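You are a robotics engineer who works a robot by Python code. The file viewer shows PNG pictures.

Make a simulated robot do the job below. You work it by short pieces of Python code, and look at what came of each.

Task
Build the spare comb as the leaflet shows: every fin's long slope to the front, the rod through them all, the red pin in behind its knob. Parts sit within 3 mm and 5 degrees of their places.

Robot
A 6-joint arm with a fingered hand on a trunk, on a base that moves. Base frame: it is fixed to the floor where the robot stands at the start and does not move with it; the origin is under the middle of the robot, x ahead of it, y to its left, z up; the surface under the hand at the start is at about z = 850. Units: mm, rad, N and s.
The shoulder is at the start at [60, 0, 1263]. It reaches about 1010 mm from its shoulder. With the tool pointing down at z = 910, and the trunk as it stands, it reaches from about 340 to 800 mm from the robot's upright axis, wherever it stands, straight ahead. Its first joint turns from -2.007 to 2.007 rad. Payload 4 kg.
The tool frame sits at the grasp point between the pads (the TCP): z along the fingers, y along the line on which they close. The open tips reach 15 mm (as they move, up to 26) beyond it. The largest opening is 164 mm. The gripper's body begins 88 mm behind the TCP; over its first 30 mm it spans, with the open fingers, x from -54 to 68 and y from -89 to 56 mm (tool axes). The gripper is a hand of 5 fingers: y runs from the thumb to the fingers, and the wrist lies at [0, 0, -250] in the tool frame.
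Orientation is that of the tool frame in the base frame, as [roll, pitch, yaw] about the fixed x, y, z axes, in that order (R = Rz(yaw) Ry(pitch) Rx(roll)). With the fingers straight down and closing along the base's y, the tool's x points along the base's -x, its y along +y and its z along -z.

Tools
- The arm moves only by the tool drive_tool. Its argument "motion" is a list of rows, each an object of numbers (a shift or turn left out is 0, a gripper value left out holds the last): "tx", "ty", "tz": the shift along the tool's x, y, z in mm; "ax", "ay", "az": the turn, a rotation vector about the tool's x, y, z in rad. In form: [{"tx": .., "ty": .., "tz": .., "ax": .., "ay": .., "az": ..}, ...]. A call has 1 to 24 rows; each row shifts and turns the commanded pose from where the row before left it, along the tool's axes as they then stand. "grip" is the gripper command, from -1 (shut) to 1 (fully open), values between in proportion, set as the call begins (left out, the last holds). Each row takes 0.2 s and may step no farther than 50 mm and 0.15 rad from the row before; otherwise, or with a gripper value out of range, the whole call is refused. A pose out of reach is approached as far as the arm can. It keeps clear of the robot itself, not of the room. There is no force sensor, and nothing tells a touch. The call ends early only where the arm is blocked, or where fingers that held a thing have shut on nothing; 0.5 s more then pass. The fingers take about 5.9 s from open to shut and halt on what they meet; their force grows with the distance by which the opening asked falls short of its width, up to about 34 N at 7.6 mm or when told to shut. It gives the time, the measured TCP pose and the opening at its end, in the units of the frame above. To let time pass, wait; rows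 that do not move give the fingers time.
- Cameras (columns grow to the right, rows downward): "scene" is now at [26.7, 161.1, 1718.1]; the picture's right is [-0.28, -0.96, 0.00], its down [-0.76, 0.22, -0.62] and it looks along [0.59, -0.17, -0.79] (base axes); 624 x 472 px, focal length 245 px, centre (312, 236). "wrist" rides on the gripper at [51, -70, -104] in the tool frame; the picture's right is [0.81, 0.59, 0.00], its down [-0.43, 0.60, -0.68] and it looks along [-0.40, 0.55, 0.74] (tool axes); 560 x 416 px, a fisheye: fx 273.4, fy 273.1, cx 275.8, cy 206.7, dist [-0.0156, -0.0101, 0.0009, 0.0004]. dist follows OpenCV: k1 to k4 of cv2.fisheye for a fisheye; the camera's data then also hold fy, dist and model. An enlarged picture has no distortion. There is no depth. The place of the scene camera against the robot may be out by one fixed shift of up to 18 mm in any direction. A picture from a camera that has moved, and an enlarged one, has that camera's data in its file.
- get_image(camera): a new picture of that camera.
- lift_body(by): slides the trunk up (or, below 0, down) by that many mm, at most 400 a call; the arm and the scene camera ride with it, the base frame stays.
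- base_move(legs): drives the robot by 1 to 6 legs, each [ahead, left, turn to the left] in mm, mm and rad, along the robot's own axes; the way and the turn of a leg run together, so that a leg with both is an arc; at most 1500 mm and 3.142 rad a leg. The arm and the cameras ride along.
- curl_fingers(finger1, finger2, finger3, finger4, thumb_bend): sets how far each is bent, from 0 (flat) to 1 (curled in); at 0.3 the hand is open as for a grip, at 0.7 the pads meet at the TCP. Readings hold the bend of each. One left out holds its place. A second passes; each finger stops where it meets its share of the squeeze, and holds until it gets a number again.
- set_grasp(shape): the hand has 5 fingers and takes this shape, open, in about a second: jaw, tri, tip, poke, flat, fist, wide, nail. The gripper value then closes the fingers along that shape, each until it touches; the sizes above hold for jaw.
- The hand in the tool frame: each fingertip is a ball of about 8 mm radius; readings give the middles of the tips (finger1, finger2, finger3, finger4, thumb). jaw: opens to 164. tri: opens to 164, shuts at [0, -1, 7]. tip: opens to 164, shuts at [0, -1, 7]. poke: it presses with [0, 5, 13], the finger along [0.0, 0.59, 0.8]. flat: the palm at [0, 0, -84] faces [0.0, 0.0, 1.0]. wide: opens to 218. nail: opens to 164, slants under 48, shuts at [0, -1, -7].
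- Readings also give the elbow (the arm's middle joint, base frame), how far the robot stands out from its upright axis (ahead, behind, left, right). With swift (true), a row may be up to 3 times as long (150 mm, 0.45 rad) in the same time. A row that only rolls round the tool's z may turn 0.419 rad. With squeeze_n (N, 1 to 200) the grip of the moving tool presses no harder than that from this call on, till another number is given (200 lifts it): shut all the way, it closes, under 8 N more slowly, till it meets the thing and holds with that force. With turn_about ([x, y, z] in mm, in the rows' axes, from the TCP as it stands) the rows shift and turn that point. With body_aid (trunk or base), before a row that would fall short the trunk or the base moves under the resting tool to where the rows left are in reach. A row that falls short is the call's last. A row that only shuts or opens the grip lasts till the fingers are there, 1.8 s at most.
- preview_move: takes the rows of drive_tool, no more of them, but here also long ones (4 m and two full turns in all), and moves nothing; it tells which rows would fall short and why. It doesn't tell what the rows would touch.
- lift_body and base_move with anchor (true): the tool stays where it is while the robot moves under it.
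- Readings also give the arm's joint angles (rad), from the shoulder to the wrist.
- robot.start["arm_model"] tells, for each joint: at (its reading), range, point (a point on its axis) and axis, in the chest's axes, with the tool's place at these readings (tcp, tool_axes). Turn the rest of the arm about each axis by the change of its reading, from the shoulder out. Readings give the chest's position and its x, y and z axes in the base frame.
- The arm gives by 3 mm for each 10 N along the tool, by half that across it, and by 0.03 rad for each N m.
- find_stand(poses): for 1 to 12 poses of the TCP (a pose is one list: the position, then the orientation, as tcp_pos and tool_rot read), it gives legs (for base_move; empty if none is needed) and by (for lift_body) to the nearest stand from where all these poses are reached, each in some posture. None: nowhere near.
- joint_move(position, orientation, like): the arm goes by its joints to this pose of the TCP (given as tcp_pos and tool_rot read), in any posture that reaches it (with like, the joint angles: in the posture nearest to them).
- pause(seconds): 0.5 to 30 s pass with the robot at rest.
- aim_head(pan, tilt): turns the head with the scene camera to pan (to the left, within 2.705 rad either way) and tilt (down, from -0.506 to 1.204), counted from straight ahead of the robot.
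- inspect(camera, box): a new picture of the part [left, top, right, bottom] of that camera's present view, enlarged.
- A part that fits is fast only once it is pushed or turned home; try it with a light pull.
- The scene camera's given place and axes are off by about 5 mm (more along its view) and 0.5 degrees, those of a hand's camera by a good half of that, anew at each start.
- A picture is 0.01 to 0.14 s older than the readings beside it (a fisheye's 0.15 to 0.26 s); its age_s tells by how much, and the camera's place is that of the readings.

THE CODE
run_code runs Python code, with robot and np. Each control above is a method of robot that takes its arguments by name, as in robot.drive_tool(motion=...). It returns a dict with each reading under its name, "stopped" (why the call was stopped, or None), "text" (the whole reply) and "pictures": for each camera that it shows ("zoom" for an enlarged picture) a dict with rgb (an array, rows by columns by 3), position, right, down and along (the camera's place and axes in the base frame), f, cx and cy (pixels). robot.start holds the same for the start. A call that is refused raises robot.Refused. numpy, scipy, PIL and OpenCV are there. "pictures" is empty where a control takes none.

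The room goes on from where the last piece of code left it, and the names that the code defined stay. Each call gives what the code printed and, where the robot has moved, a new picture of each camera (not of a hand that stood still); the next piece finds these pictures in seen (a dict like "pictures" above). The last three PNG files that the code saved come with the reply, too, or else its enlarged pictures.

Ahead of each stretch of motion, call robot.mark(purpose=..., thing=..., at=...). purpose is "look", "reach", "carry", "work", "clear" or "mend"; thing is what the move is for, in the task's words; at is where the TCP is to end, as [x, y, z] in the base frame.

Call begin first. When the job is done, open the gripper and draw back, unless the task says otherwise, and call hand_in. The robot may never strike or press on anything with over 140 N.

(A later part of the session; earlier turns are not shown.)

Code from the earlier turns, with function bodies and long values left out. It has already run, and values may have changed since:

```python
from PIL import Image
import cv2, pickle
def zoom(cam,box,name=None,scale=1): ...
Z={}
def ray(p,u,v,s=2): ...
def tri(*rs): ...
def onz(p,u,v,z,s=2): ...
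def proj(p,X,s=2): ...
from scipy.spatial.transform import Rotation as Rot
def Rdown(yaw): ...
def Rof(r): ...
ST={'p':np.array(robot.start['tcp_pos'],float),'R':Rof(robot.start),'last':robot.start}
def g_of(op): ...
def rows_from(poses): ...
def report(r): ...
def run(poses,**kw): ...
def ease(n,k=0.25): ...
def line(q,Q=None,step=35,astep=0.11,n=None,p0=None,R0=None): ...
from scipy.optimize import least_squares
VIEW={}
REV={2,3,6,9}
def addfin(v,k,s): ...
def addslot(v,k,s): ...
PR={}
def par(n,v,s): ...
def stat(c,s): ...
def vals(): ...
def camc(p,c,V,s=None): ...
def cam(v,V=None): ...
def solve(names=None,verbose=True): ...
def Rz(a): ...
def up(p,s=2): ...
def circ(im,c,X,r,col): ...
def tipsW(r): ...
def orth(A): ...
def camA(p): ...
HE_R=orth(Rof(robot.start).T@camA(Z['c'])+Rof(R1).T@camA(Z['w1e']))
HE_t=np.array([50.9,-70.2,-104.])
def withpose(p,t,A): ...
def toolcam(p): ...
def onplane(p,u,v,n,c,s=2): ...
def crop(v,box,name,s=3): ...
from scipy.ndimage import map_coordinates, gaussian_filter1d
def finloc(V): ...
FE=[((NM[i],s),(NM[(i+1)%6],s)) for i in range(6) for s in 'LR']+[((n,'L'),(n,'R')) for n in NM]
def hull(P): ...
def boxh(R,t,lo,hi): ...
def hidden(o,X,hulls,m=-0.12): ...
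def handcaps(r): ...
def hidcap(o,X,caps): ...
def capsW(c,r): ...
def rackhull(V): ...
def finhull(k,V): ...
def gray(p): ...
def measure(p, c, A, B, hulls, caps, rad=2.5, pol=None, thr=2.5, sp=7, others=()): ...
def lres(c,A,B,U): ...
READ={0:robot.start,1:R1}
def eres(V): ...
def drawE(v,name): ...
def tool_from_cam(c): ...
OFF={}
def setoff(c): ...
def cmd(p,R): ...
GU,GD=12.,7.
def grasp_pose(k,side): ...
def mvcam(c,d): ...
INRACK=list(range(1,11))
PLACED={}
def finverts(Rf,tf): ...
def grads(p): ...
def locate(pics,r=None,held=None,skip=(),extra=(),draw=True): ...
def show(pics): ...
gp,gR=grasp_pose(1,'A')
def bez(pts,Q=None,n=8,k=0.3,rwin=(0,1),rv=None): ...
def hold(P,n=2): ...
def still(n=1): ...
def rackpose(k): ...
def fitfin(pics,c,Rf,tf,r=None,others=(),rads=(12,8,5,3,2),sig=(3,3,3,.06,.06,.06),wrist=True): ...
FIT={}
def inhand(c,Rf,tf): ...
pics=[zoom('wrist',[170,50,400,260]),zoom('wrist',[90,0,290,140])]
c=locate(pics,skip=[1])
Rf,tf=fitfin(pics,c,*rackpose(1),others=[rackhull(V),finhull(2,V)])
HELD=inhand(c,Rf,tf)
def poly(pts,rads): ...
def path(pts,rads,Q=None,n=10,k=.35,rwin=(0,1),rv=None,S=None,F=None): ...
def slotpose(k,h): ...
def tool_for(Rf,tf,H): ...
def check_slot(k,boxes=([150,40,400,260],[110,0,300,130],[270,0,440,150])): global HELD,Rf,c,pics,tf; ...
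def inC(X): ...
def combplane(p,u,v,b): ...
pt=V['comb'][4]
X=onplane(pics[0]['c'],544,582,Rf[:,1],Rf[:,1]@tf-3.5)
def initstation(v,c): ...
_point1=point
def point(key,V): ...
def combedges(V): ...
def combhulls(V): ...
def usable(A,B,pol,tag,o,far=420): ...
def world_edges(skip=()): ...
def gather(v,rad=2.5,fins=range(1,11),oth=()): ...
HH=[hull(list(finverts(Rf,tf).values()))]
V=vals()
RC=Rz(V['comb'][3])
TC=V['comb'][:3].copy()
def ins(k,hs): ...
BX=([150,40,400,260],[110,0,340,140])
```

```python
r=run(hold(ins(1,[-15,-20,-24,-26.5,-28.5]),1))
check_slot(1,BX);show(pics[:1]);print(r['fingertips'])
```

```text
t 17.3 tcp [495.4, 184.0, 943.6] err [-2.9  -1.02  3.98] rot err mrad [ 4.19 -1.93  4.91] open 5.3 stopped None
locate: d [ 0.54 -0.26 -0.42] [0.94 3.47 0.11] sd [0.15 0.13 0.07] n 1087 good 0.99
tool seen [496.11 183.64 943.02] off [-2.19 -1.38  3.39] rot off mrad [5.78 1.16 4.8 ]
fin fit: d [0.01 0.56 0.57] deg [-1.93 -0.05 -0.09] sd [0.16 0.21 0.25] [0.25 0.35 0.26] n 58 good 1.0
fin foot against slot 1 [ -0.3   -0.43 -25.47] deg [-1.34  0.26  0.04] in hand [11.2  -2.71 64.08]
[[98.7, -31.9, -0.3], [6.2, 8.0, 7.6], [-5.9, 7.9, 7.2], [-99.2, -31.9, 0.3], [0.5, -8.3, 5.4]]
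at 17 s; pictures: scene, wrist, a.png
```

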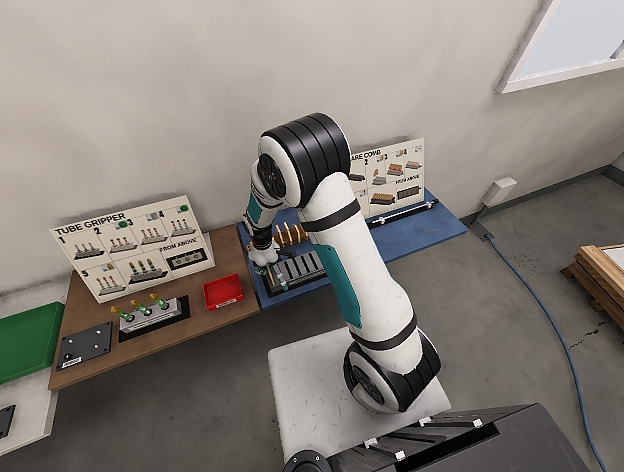

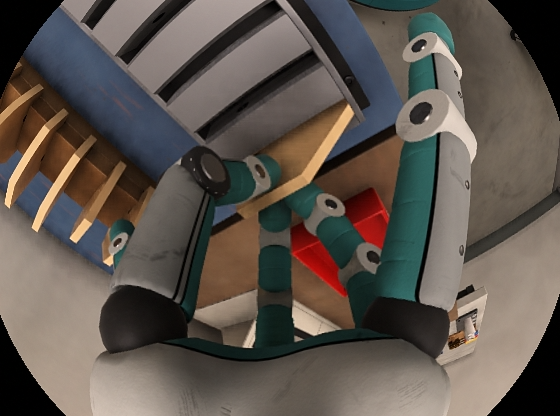

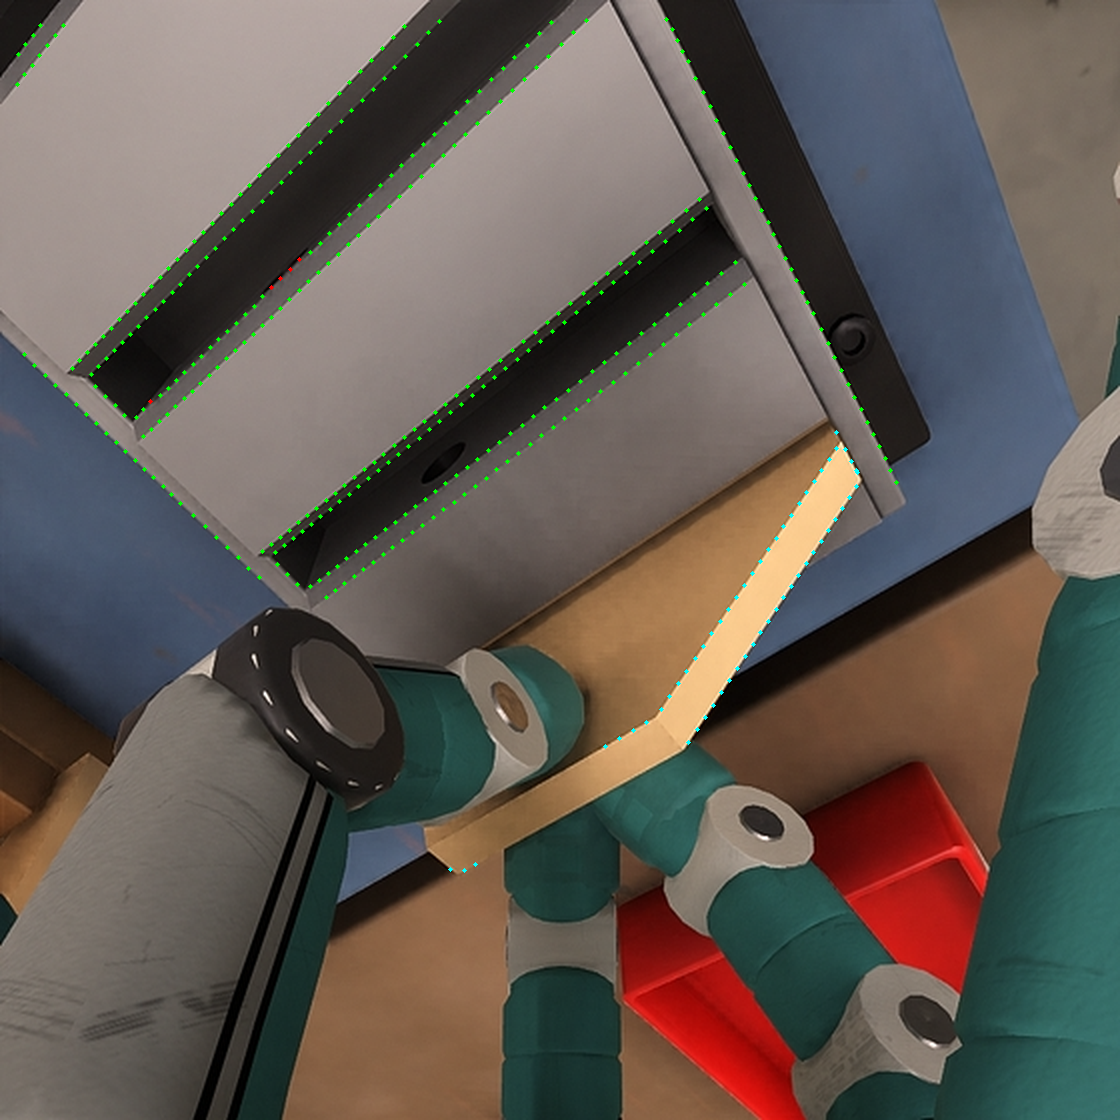

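```python
DEPTH=25.6
PLACED[1]=slotpose(1,-DEPTH)
def mk(p,rv): return dict(p=np.array(p,float),R=Rot.from_rotvec(np.array(rv)/1000).as_matrix())
OFFS={('rack','A'):mk([-2.7,-1.2,1.7],[-.6,.8,1.8]),('comb','A'):mk([-2.2,-1.0,.9],[-1.6,8.7,3.7])}
OPEN=14.5
def reach_fin(k,side,last):
    global gp,gR,GU,pics,c
    GU=8. if k in REV else 12.
    robot.mark(purpose='clear',thing='fin %d'%last,at=(ST['p']+OFF['p']).tolist())
    run(still(1),grip=g_of(OPEN))
    OFF.update(OFFS[('rack',side)])
    gp,gR=grasp_pose(k,side);q,Q=cmd(gp+[0,0,20],gR);p=ST['p'];zt=985
    robot.mark(purpose='reach',thing='fin %d'%k,at=gp.tolist())
    r=run(hold(path([[p[0],p[1],zt],[q[0],q[1],zt],q],[(24,40),(45,28)],Q,n=10,rwin=(.2,.9))))
    pics=[zoom('wrist',[170,50,400,260]),zoom('wrist',[110,0,340,140])]
    c=locate(pics);setoff(c);OFFS[('rack',side)]=dict(OFF);print('to go',RC.T@(gp-tool_from_cam(c)[0]),r['fingertips'])
def grasp_fin(k):
    global HELD,pics,c,Rf,tf
    r=run(line(*cmd(gp,gR),n=3))
    r=run(still(1),grip=-1,squeeze_n=15);print(r['fingertips'])
    pics=[zoom('wrist',[170,50,400,260])]
    Rt=OFF['R']@ST['R'];t=ST['p']+OFF['p'];c=withpose(pics[0],t+Rt@HE_t,Rt@HE_R)
    Rf,tf=fitfin(pics,c,*rackpose(k),others=[rackhull(V)]+[finhull(j,V) for j in INRACK if abs(j-k)==1]);HELD=inhand(c,Rf,tf);print('in hand',HELD[1])
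reach_fin(2,'A',1);show(pics[:1])
```

```text
t 18.8 tcp [494.1, 183.8, 942.1] err [-4.2  -1.22  2.48] rot err mrad [4.97 0.17 5.89] open 14.3 stopped None
t 21.4 tcp [645.7, 183.3, 952.9] err [-3.7  -0.65  0.14] rot err mrad [-0.12  1.86  1.39] open 13.3 stopped None
locate: d [ 0.08 -0.01  1.25] [ 1.35 -0.18  1.76] sd [0.08 0.07 0.04] n 537 good 0.99
tool seen [646.27 183.07 954.31] off [-3.13 -0.88  1.55] rot off mrad [2.56 2.54 2.54]
to go [  0.39  -0.37 -19.85] [[112.9, -36.2, -11.2], [8.6, 12.8, 6.3], [-9.4, 12.9, 7.3], [-112.6, -36.9, -11.2], [0.6, -15.4, 7.0]]
at 21 s; pictures: scene, wrist, a.png
```

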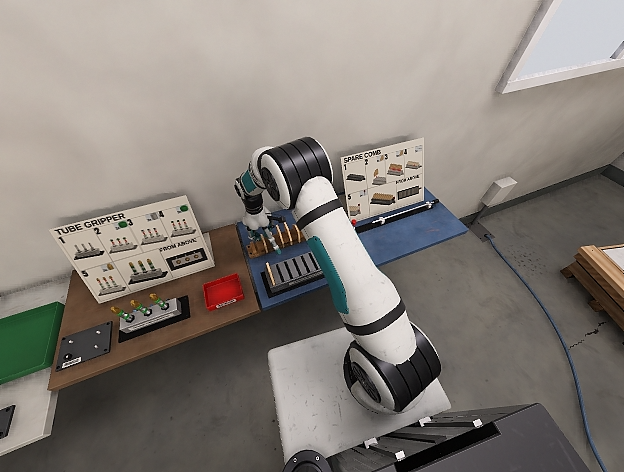

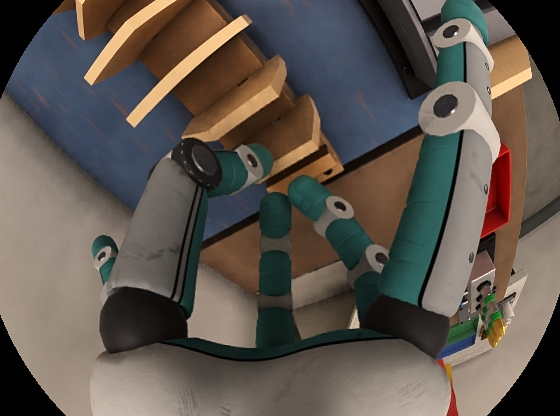

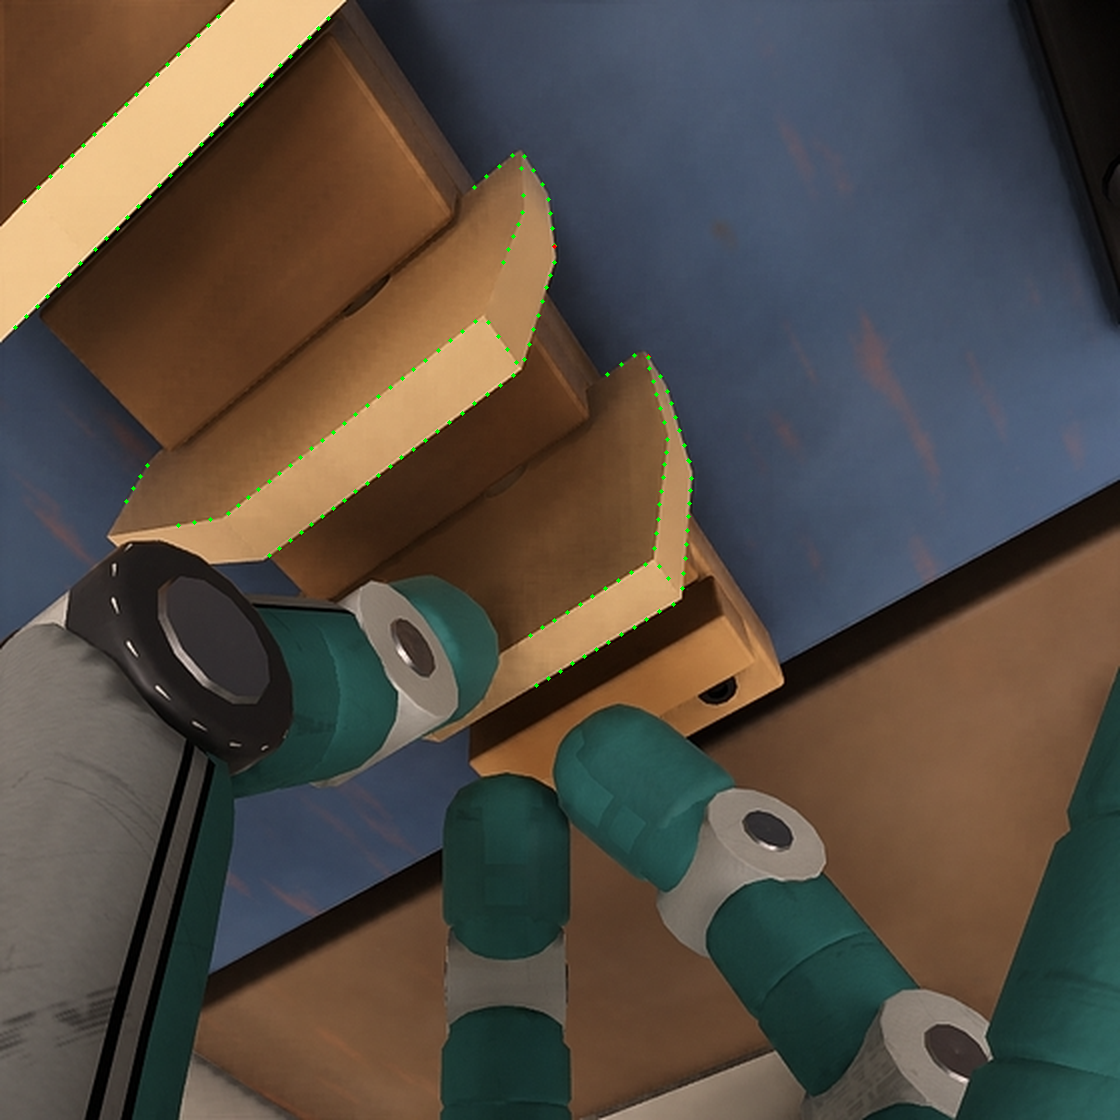

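```python
def carry_fin(k,side):
    INRACK.remove(k)
    new=side if k not in REV else 'AB'[side=='A']
    OFF.update(OFFS.get(('comb',new),OFFS[('comb','A')]))
    tp,tR=tool_for(*slotpose(k,9),HELD);q,Q=cmd(tp,tR);p=ST['p'].copy()
    robot.mark(purpose='carry',thing='fin %d'%k,at=(tp-[0,0,35]).tolist())
    if k in REV:
        zt=p[2]+95;e=np.array([q[0],q[1],q[2]+28])
        pts=[[p[0],p[1],zt],[q[0],q[1],zt],e];rads=[(45,45),(35,24)]
        _,L=poly([p]+pts,rads);L=L[-1]
        s=np.array([8,26,48,68,84,97]);S=np.r_[s,np.linspace(97,L,19)[1:]]/L
        w=np.r_[0,0,.085,.12,np.ones(19)*.148,.125];F=np.cumsum(w)/w.sum()
        P=path(pts,rads,Q,rv=[0,0,-np.pi if side=='A' else np.pi],S=S,F=F)
        t=robot.preview_move(motion=rows_from(P))['text']
        assert t.startswith('every row'),t
        r=run(P);assert not r['stopped']
        r=run(hold(line(q,Q,n=3)))
    else:
        zt=q[2]+14
        r=run(hold(path([[p[0],p[1],zt],[q[0],q[1],zt],q],[(36,50),(50,14)],Q,n=12,rwin=(.2,.9))))
    check_slot(k,BX);OFFS[('comb',new)]=dict(OFF);print(r['joint angles'])
    return new
grasp_fin(2);Image.fromarray(pics[0]['im']).save('c.png')
assert FIT['good']>.85 and abs(HELD[1][2]-64.5)<2
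side=carry_fin(2,'A');show(pics)
```

```text
t 22.5 tcp [646.9, 182.8, 932.5] err [-2.93 -0.82 -0.41] rot err mrad [3.04 3.59 2.13] open 13.3 stopped None
t 23.8 tcp [646.0, 182.2, 933.3] err [-3.83 -1.42  0.39] rot err mrad [3.04 3.59 2.13] open 4.3 stopped None
[[103.3, -33.9, -3.3], [6.8, 8.6, 7.2], [-5.6, 7.9, 7.1], [-102.3, -34.0, -3.1], [0.1, -9.1, 5.7]]
fin fit: d [0.12 1.29 1.55] deg [-1.79  0.01 -0.26] sd [0.11 0.54 0.79] [0.22 0.09 0.27] n 62 good 0.98
in hand [-8.05 -1.78 63.46]
t 29.0 tcp [496.7, 150.6, 1006.1] err [-1.85  0.69  2.  ] rot err mrad [ 1.44  3.37 -1.24] open 4.3 stopped None
t 30.0 tcp [496.3, 149.5, 976.6] err [-2.25 -0.41  0.5 ] rot err mrad [0.44 3.26 1.75] open 4.3 stopped None
locate: d [ 1.95  1.05 -0.24] [-1.42  0.75  0.65] sd [0.53 0.16 0.23] n 203 good 0.9
tool seen [497.95 150.75 976.58] off [-0.59  0.84  0.49] rot off mrad [-1.61  4.6   2.2 ]
fin fit: d [-0.01 -0.02 -0.27] deg [-0.2  -0.43  0.53] sd [0.17 0.84 1.23] [0.32 0.16 0.22] n 75 good 0.81
fin foot against slot 2 [2.47 1.28 8.21] deg [-0.27 -0.64  0.44] in hand [-7.65 -1.44 63.81]
[-0.344, 0.525, 0.0, 2.051, -0.052, 0.571, 1.847]
at 30 s; pictures: scene, wrist, c.png, a.png, b.png
```

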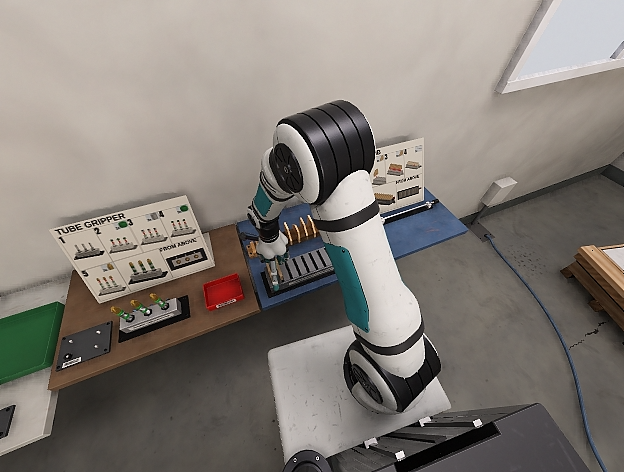

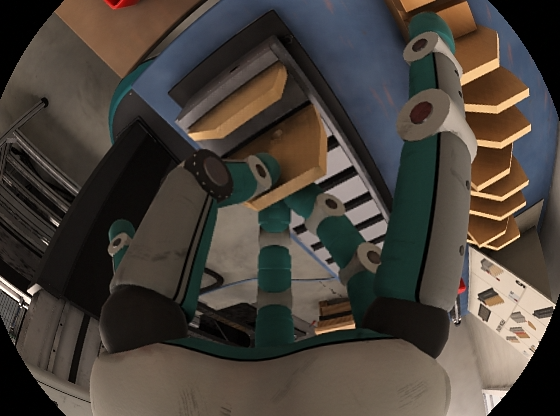

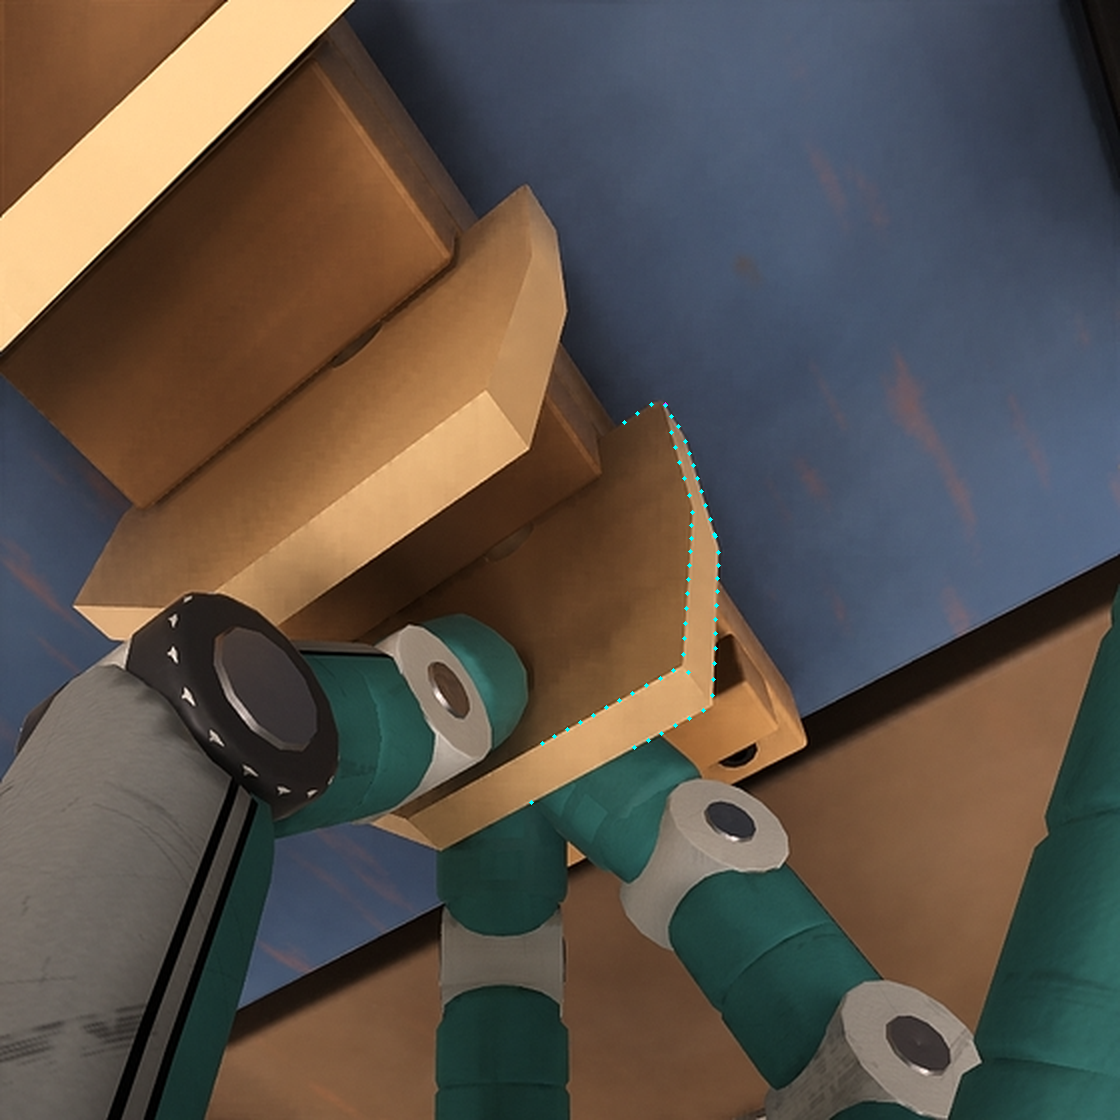

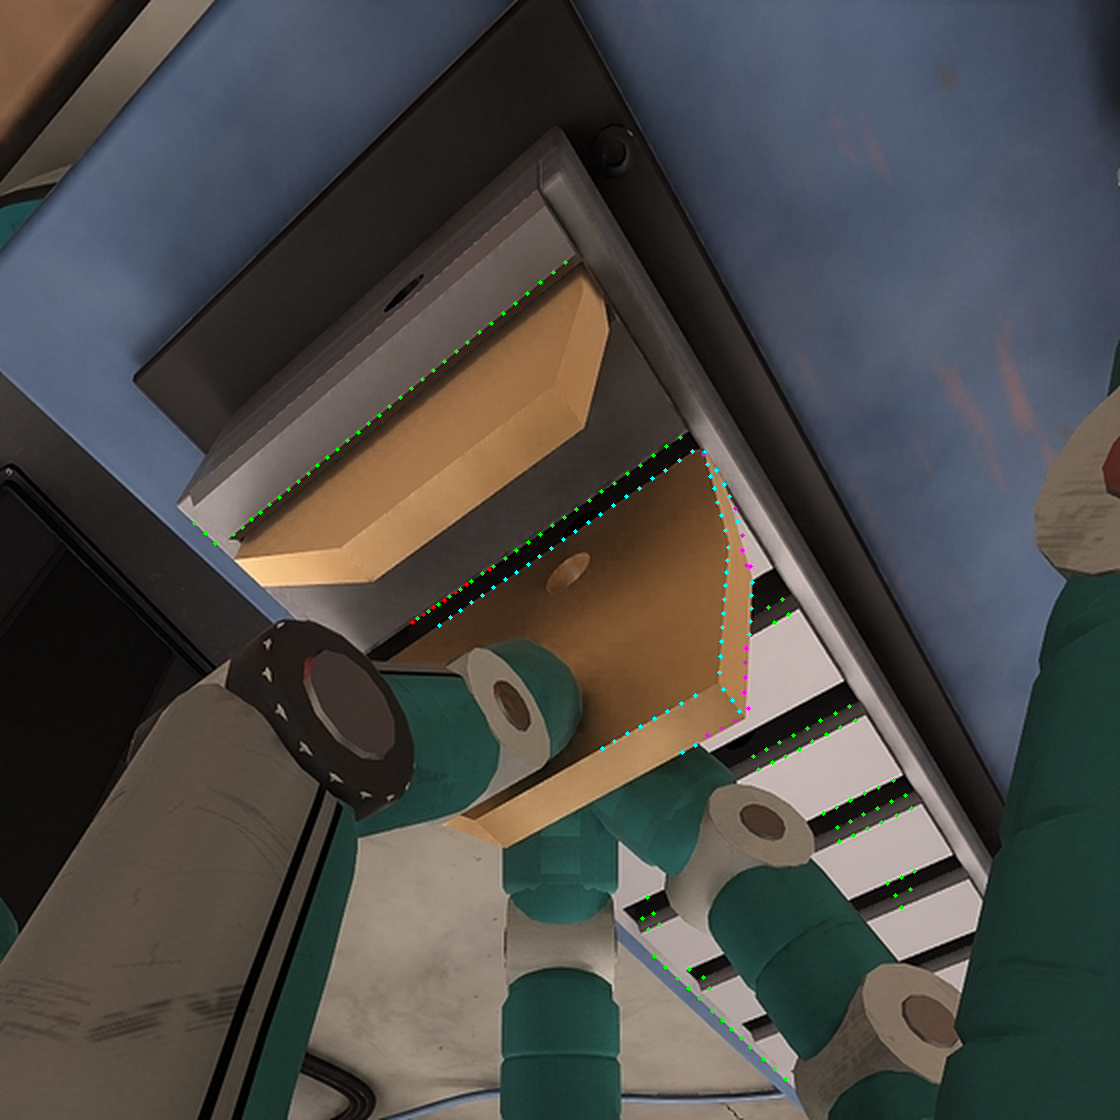

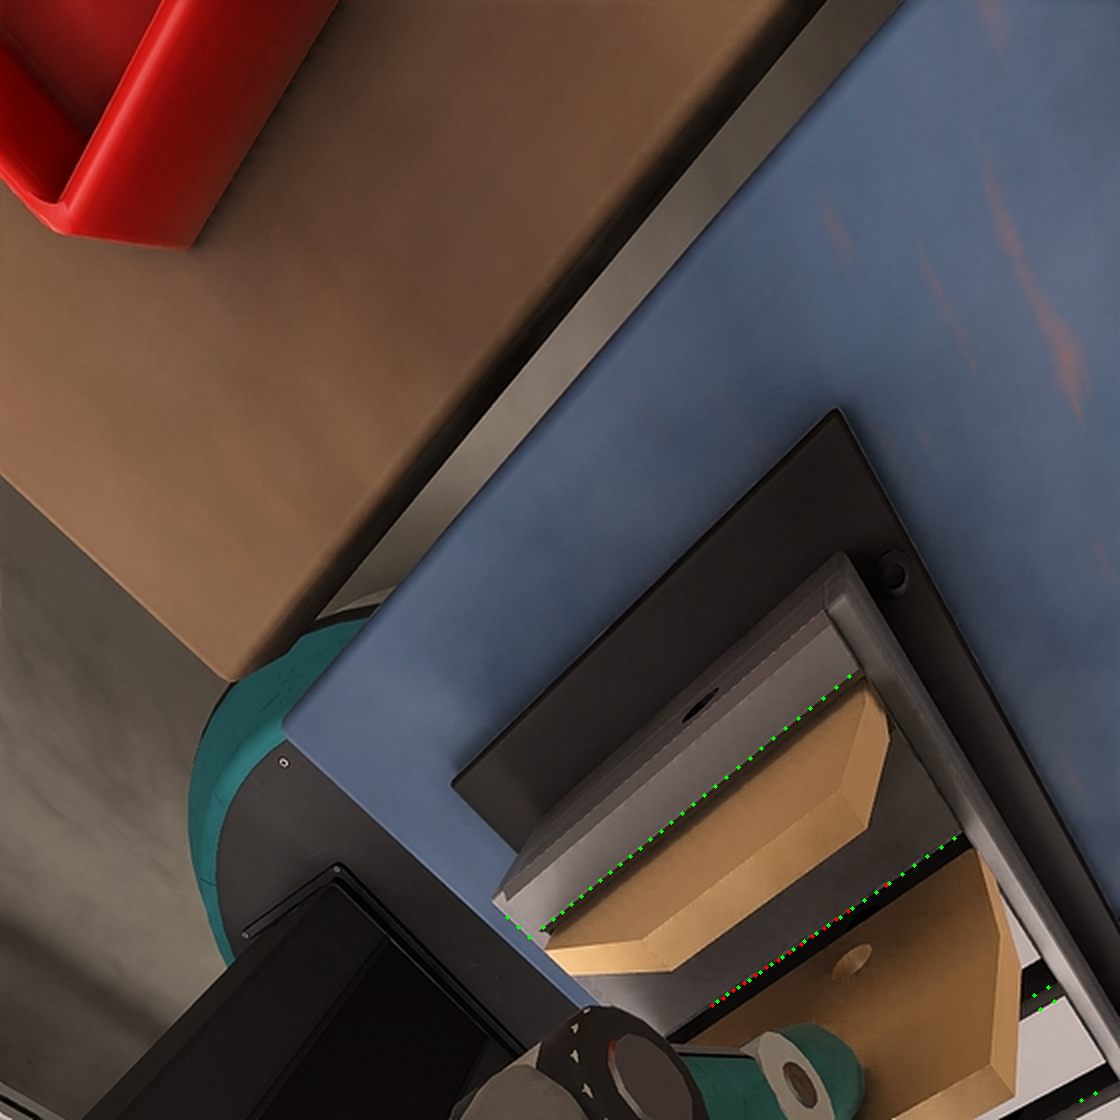

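```python
def usable(A,B,pol,tag,o,far=420):
    d=o-(A+B)/2
    if np.linalg.norm(d)>far: return False
    if pol is None: return True
    s=(d@pol)/d[2]
    return {'end':s<-.04,'top':not(.42<s<.95),'low':s<.42,'rail':s>.05 or s<-.2,'out':s>-.01}[tag]
def measure(p,c,A,B,hulls,caps,rad=2.5,pol=None,thr=2.5,sp=7,others=()):
    if (A-c['position'])@c['along']<10 or (B-c['position'])@c['along']<10: return np.zeros((0,2))
    a,b=proj(c,A,1),proj(c,B,1);Lp=np.linalg.norm(b-a);n=int(min(Lp,2500)/sp)
    if Lp<9: return np.zeros((0,2))
    s=np.linspace(4.5/Lp,1-4.5/Lp,n) if n>1 else np.array([.5])
    X=A+(B-A)*s[:,None];U=proj(c,X,1);G=gray(p);o=c['position']
    ok=(U[:,0]>8)&(U[:,1]>8)&(U[:,0]<G.shape[1]-8)&(U[:,1]<G.shape[0]-8)
    if not ok.any(): return np.zeros((0,2))
    X,U=X[ok],U[ok];ok=~hidden(o,X,hulls)&~hidcap(o,X,caps)&~hidden(o,X,others,1.2);U=U[ok]
    if not len(U): return np.zeros((0,2))
    T=(b-a)/Lp;N=np.array([-T[1],T[0]]);ds=np.arange(-rad-2,rad+2.01,.25);ts=np.arange(-2.5,2.6,1)
    P=U[:,None,None,:]+ds[None,:,None,None]*N+ts[None,None,:,None]*T
    def dg(G): return gaussian_filter1d(map_coordinates(G,[P[...,1]-.5,P[...,0]-.5],order=1,mode='nearest').mean(2),2.4,axis=1,order=1,mode='nearest')*4
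    if pol is None:
        if 'ch' not in p: p['ch']=p['rgb'][...,0].astype(float)-p['rgb'][...,2]
        g=np.hypot(dg(G)*(.3 if rad>4 else 1),dg(p['ch'])*(1.5 if rad>4 else .8))
    else: g=dg(G)*np.sign((proj(c,(A+B)/2+pol,1)-proj(c,(A+B)/2,1))@N)
    out=[]
    for u,gg in zip(U,g):
        j=8+np.argmax(gg[8:-8])
        if gg[j]<thr or gg[j]<gg[j-1] or gg[j]<gg[j+1]: continue
        dd=ds[j]+.25*.5*(gg[j-1]-gg[j+1])/(gg[j-1]-2*gg[j]+gg[j+1]-1e-9)
        out.append((u+N*dd)*2)
    return np.array(out).reshape(-1,2)
def handcaps(r):
    C=[];ft=np.array(r['fingertips'])
    for i,a in enumerate([-18,54,126,198,270]):
        d=np.array([np.cos(np.radians(a)),np.sin(np.radians(a)),0]);z=np.array([0,0,1.]);rt=ft[i]@d
        if rt>60:
            m=(d*42-88*z+ft[i])/2+d*5-z*3;C+=[(d*42-88*z,m,14),(m,ft[i],13)]
        else:
            k=rt-17.3
            J=[(d*(51+.45*k)-41*z),(d*(30+.8*k)-14.6*z)] if i==4 else [(d*(46.5+.45*k)-37*z),(d*(31+.8*k)-9*z)]
            C+=[(d*42-88*z,J[0],14),(J[0],J[1],12.5),(J[1],ft[i]+d*2.5,9.8)]
    return C
def locate(pics,r=None,held=None,skip=(),extra=(),placed=False):
    r=r or ST['last'];p0=pics[0]
    Rt=Rof(r);c0=withpose(p0,(p0['position']+np.array(r['tcp_pos'])+Rt@HE_t)/2,orth(camA(p0)+Rt@HE_R))
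    E=world_edges(skip);CH=combhulls(V);FH={('r',k):finhull(k,V) for k in INRACK};PH=[hull(list(finverts(*PLACED[k]).values())) for k in PLACED]+[rackhull(V)]+list(extra)
    def ctx(c):
        t,Rt=tool_from_cam(c)
        return capsW(c,r),PH+([hull(list(finverts(Rt@held[0],t+Rt@held[1]).values()))] if held is not None else [])
    def occ(tag,oth): return ([FH[tag]],[FH[j] for j in FH if j!=tag and abs(j[1]-tag[1])<4]+oth) if tag in FH else (CH,oth)
    caps,oth=ctx(c0);o=c0['position'];E=[e for e in E if usable(*e,o)];S=[]
    for p in pics:
        c=withpose(p,o,camA(c0));Xs=[];Ns=[];Ab=[]
        for A,B,pol,tag in E:
            if min((A-o)@c['along'],(B-o)@c['along'])<10: continue
            n=max(4,int(np.linalg.norm(B-A)/5));X=A+(B-A)*((np.arange(n)+.5)/n)[:,None];U=proj(c,X,1)
            ok=(U>15).all(1)&(U<np.array(p['rgb'].shape[1::-1])-15).all(1)
            if not ok.any(): continue
            X=X[ok];h,ot=occ(tag,oth);X=X[~hidden(o,X,h)&~hidden(o,X,ot,2)&~hidcap(o,X,caps)]
            if not len(X): continue
            T=proj(c,B,1)-proj(c,A,1);N=np.array([-T[1],T[0]])/np.linalg.norm(T)
            if pol is not None: N=N*np.sign((proj(c,X[0]+pol,1)-proj(c,X[0],1))@N)
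            Xs.append(X);Ns+=[N]*len(X);Ab+=[pol is None]*len(X)
        if Xs: S.append((p,c,np.concatenate(Xs),np.array(Ns),np.array(Ab)))
    gr=np.array([[a,b,z] for a in np.arange(-4,4.1,.33) for b in np.arange(-4,4.1,.33) for z in np.arange(-3,3.1,1.)]);sc=np.zeros(len(gr))
    for p,c,X,N,Ab in S:
        gx,gy=grads(p);U=proj(c,X[None]-gr[:,None],1)-.5
        g=map_coordinates(gx,[U[...,1],U[...,0]],order=1)*N[:,0]+map_coordinates(gy,[U[...,1],U[...,0]],order=1)*N[:,1]
        sc+=np.sqrt(np.clip(np.where(Ab,np.abs(g),g),0,30)).sum(1)
    d=np.r_[gr[np.argmax(sc)],0,0,0]
    for rad in (3,2.5,1.75):
        c=mvcam(c0,d);caps,oth=ctx(c);M=[]
        for i,p in enumerate(pics):
            ci=withpose(p,c['position'],camA(c))
            for A,B,pol,tag in E:
                h,ot=occ(tag,oth);U=measure(p,ci,A,B,h,caps,rad,pol,thr=7 if pol is None else 4,others=ot)
                if len(U): M.append((i,A,B,U))
        def f(d):
            c=mvcam(c0,d);A_=camA(c);C=[withpose(p,c['position'],A_) for p in pics]
            return np.concatenate([lres(C[i],A,B,U)/(.6*max(1,np.sqrt(len(U)/3))) for i,A,B,U in M]+[d/np.array([1.2,1.2,1.2,.003,.003,.003])])
        s=least_squares(f,d,x_scale=[1,1,1,.005,.005,.005],loss='cauchy',f_scale=1);d=s.x
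    c=mvcam(c0,d);sd=np.sqrt(np.diag(np.linalg.inv(s.jac.T@s.jac)))
    ee=np.concatenate([lres(withpose(pics[i],c['position'],camA(c)),A,B,U) for i,A,B,U in M])
    print('locate: d',d[:3],d[3:]*1000,'sd',sd[:3],'n',len(ee),'good',np.mean(abs(ee)<1.5).round(2));LOC.update(n=len(ee),good=np.mean(abs(ee)<1.5),d=d)
    for i,p in enumerate(pics):
        ci=withpose(p,c['position'],camA(c));p['c']=ci
        if 'im' not in p: p['im']=up(p)
        for j,A,B,U in M:
            if j==i:
                for u,e in zip(U,lres(ci,A,B,U)): cv2.circle(p['im'],(int(u[0]),int(u[1])),2,(0,255,0) if abs(e)<1.5 else (255,0,0),-1)
    return c
LOC={}
def fitfin(pics,c,Rf,tf,r=None,others=(),rads=(12,8,5,3,2),sig=(1.5,.5,.5,.04,.04,.04),wrist=True):
    r=r or ST['last'];caps=capsW(c,r) if wrist else [];piv=tf+Rf@np.array([10,0,58.]);d=np.zeros(6)
    def pose(d):
        dR=Rot.from_rotvec(d[3:]).as_matrix();return dR@Rf,piv+d[:3]+dR@(tf-piv)
    C=[withpose(p,c['position'],camA(c)) for p in pics]
    for rad in rads:
        Vt=finverts(*pose(d));H=[hull(list(Vt.values()))];M=[]
        for i,p in enumerate(pics):
            for e0,e1 in FE:
                if e0[0]==e1[0]=='T0' and rad>3: continue
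                U=measure(p,C[i],Vt[e0],Vt[e1],H,caps,rad,thr=5,others=others,sp=5)
                if len(U): M.append((i,e0,e1,U))
        def f(d):
            Vt=finverts(*pose(d))
            return np.concatenate([lres(C[i],Vt[a],Vt[b],U)/(max(.6,rad/3)*max(1,np.sqrt(len(U)/3))) for i,a,b,U in M]+[d/np.array(sig)])
        s=least_squares(f,d,x_scale=[1,1,1,.01,.01,.01],loss='cauchy');d=s.x
    Vt=finverts(*pose(d));ee=np.concatenate([lres(C[i],Vt[a],Vt[b],U) for i,a,b,U in M]);sd=np.sqrt(np.diag(np.linalg.inv(s.jac.T@s.jac)))
    print('fin fit: d',d[:3],'deg',np.degrees(d[3:]),'sd',sd[:3],np.degrees(sd[3:]),'n',len(ee),'good',np.mean(abs(ee)<1.5).round(2))
    FIT.update(n=len(ee),good=np.mean(abs(ee)<1.5))
    for i,p in enumerate(pics):
        if 'im' not in p: p['im']=up(p)
        for j,a,b,U in M:
            if j==i:
                for u,e in zip(U,lres(C[i],Vt[a],Vt[b],U)): cv2.circle(p['im'],(int(u[0]),int(u[1])),2,(0,255,255) if abs(e)<1.5 else (255,0,255),-1)
    return pose(d)
def cur_side(): return 'A' if ST['R'][1,1]>0 else 'B'
def check_slot(k,boxes=None):
    global HELD,pics,c,Rf,tf
    boxes=[[190,50,380,240],[110,0,340,140]] if cur_side()=='A' else [[190,50,380,240],[280,140,410,270],[440,15,550,200],[150,0,310,150]]
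    pics=[zoom('wrist',b) for b in boxes]
    c=locate(pics,held=HELD);setoff(c);t,Rt=tool_from_cam(c)
    oth=combhulls(V)+[hull(list(finverts(*PLACED[j]).values())) for j in PLACED]
    Rf,tf=fitfin(pics[:1],c,Rt@HELD[0],t+Rt@HELD[1],others=oth);HELD=inhand(c,Rf,tf)
    e=RC.T@(tf-slotpose(k,0)[1]);a=np.degrees(Rot.from_matrix(RC.T@Rf).as_rotvec())
    print('fin foot against slot',k,e,'deg',a,'in hand',HELD[1]);return e,a
check_slot(2);show(pics)
```

```text
locate: d [ 1.19  1.02 -0.22] [-1.55 -0.72  2.32] sd [0.09 0.06 0.1 ] n 683 good 0.93
tool seen [497.48 150.64 976.56] off [-1.07  0.73  0.46] rot off mrad [-1.74  3.13  3.86]
fin fit: d [0.06 0.37 0.57] deg [-0.13  0.13 -0.08] sd [0.03 0.11 0.14] [0.07 0.05 0.11] n 190 good 0.98
fin foot against slot 2 [2.03 1.45 8.77] deg [-0.4  -0.58  0.46] in hand [-7.69 -1.67 63.21]
at 30 s; pictures: a.png, b.png, c.png
```

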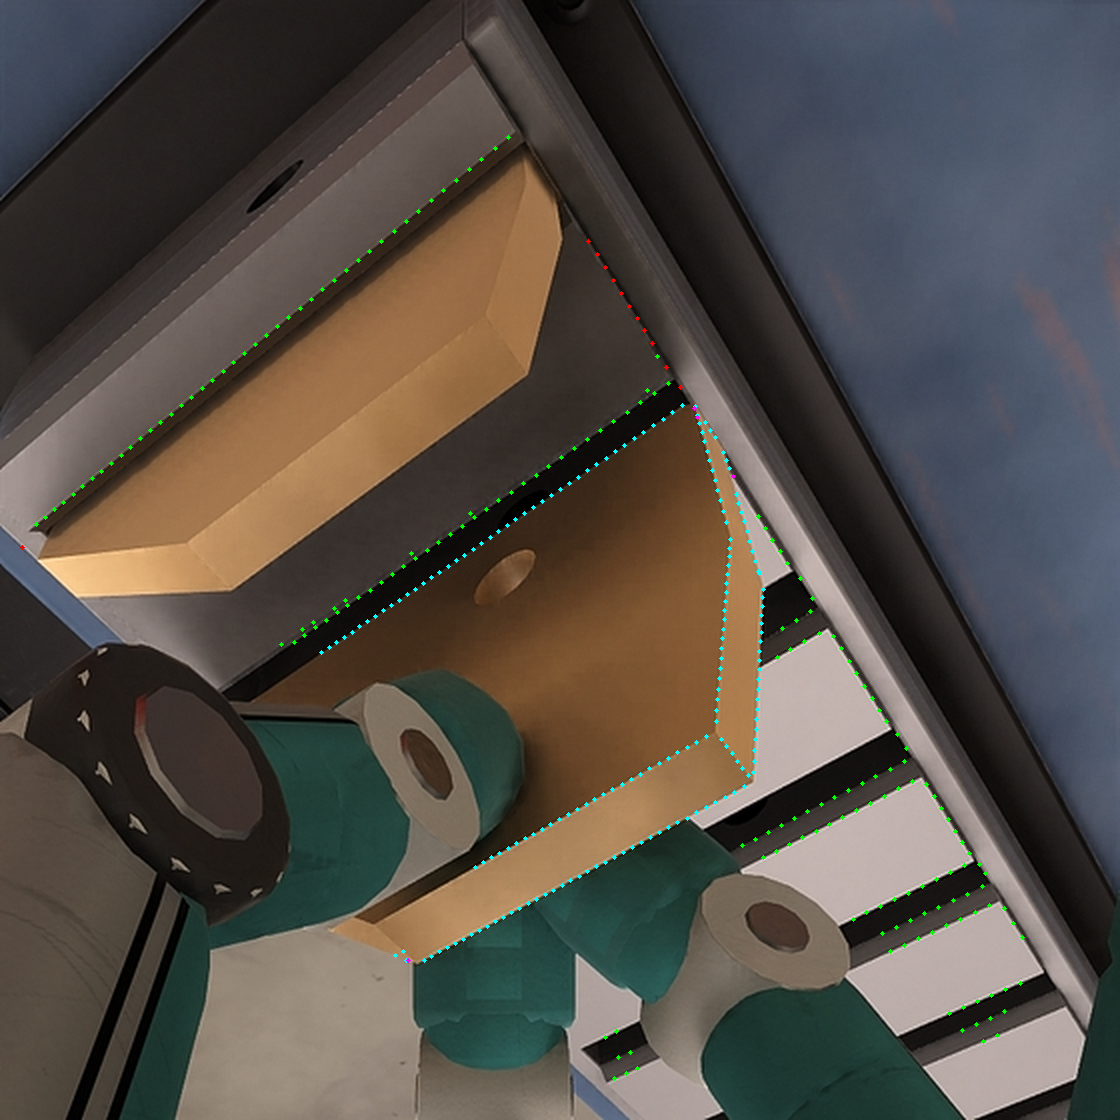

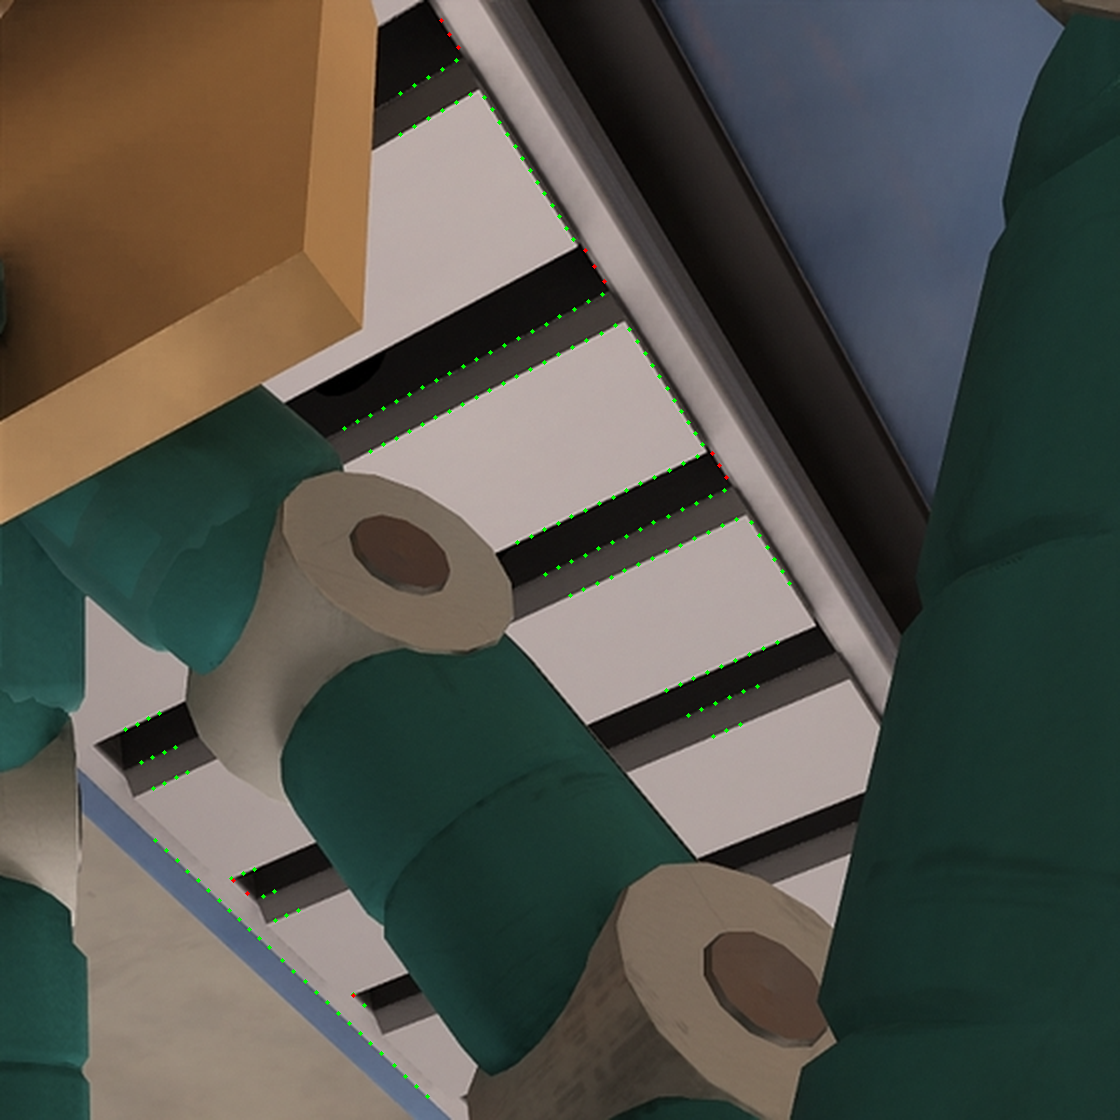

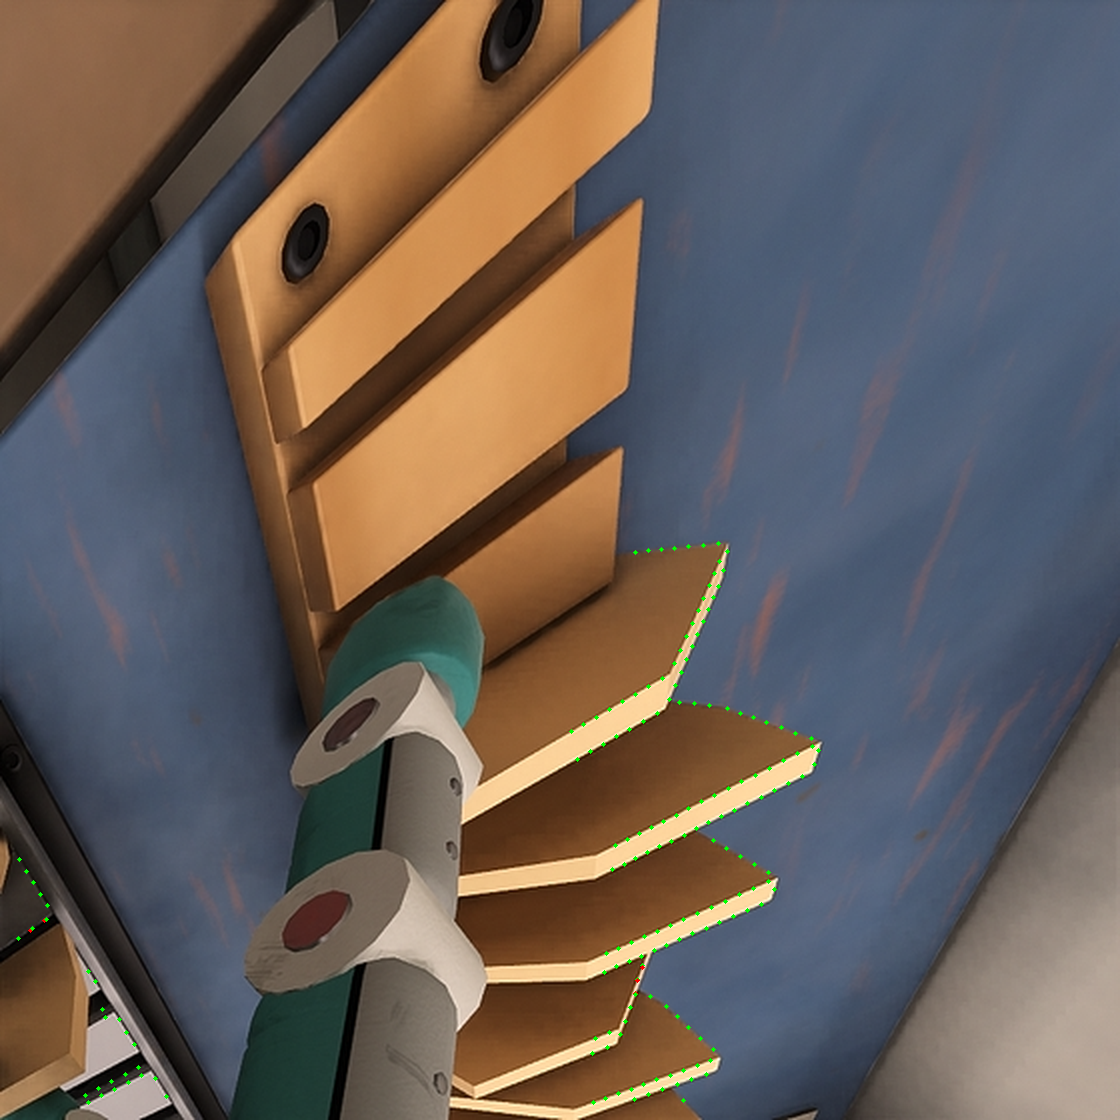

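```python
def insert_fin(k):
    r=run(hold(ins(k,[5,2,-1,-4,-7,-9]),1));assert not r['stopped']
    e,a=check_slot(k)
    if abs(e[2]+9)>1.3 or np.abs(a).max()>2.2:
        show(pics);raise RuntimeError('not entered')
    r=run(hold(ins(k,[-15,-20,-24,-26.8]),1))
    e,a=check_slot(k);show(pics[:1])
    assert abs(e[2]+DEPTH)<.9
    PLACED[k]=slotpose(k,-DEPTH)
insert_fin(2)
```

```text
t 31.5 tcp [494.8, 147.4, 958.6] err [-2.58 -0.41  0.35] rot err mrad [-5.63  3.5  -0.24] open 4.3 stopped None
locate: d [1.45 0.99 1.48] [-1.12 -2.03  3.8 ] sd [0.09 0.06 0.1 ] n 635 good 0.93
tool seen [496.52 148.47 960.18] off [-0.87  0.66  1.93] rot off mrad [-6.54  1.67  3.42]
fin fit: d [0.02 0.03 0.04] deg [0.05 0.1  0.1 ] sd [0.05 0.19 0.21] [0.31 0.07 0.15] n 139 good 0.99
fin foot against slot 2 [ 0.18 -0.33 -7.48] deg [-0.22  0.04  0.07] in hand [-7.76 -1.74 63.15]
Traceback (most recent call last):
  File "code28", line 11, in <module>
    insert_fin(2)
    ~~~~~~~~~~^^^
  File "code28", line 6, in insert_fin
    show(pics);raise RuntimeError('not entered')
               ^^^^^^^^^^^^^^^^^^^^^^^^^^^^^^^^^
RuntimeError: not entered
at 32 s; pictures: scene, wrist, a.png, b.png, c.png
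```

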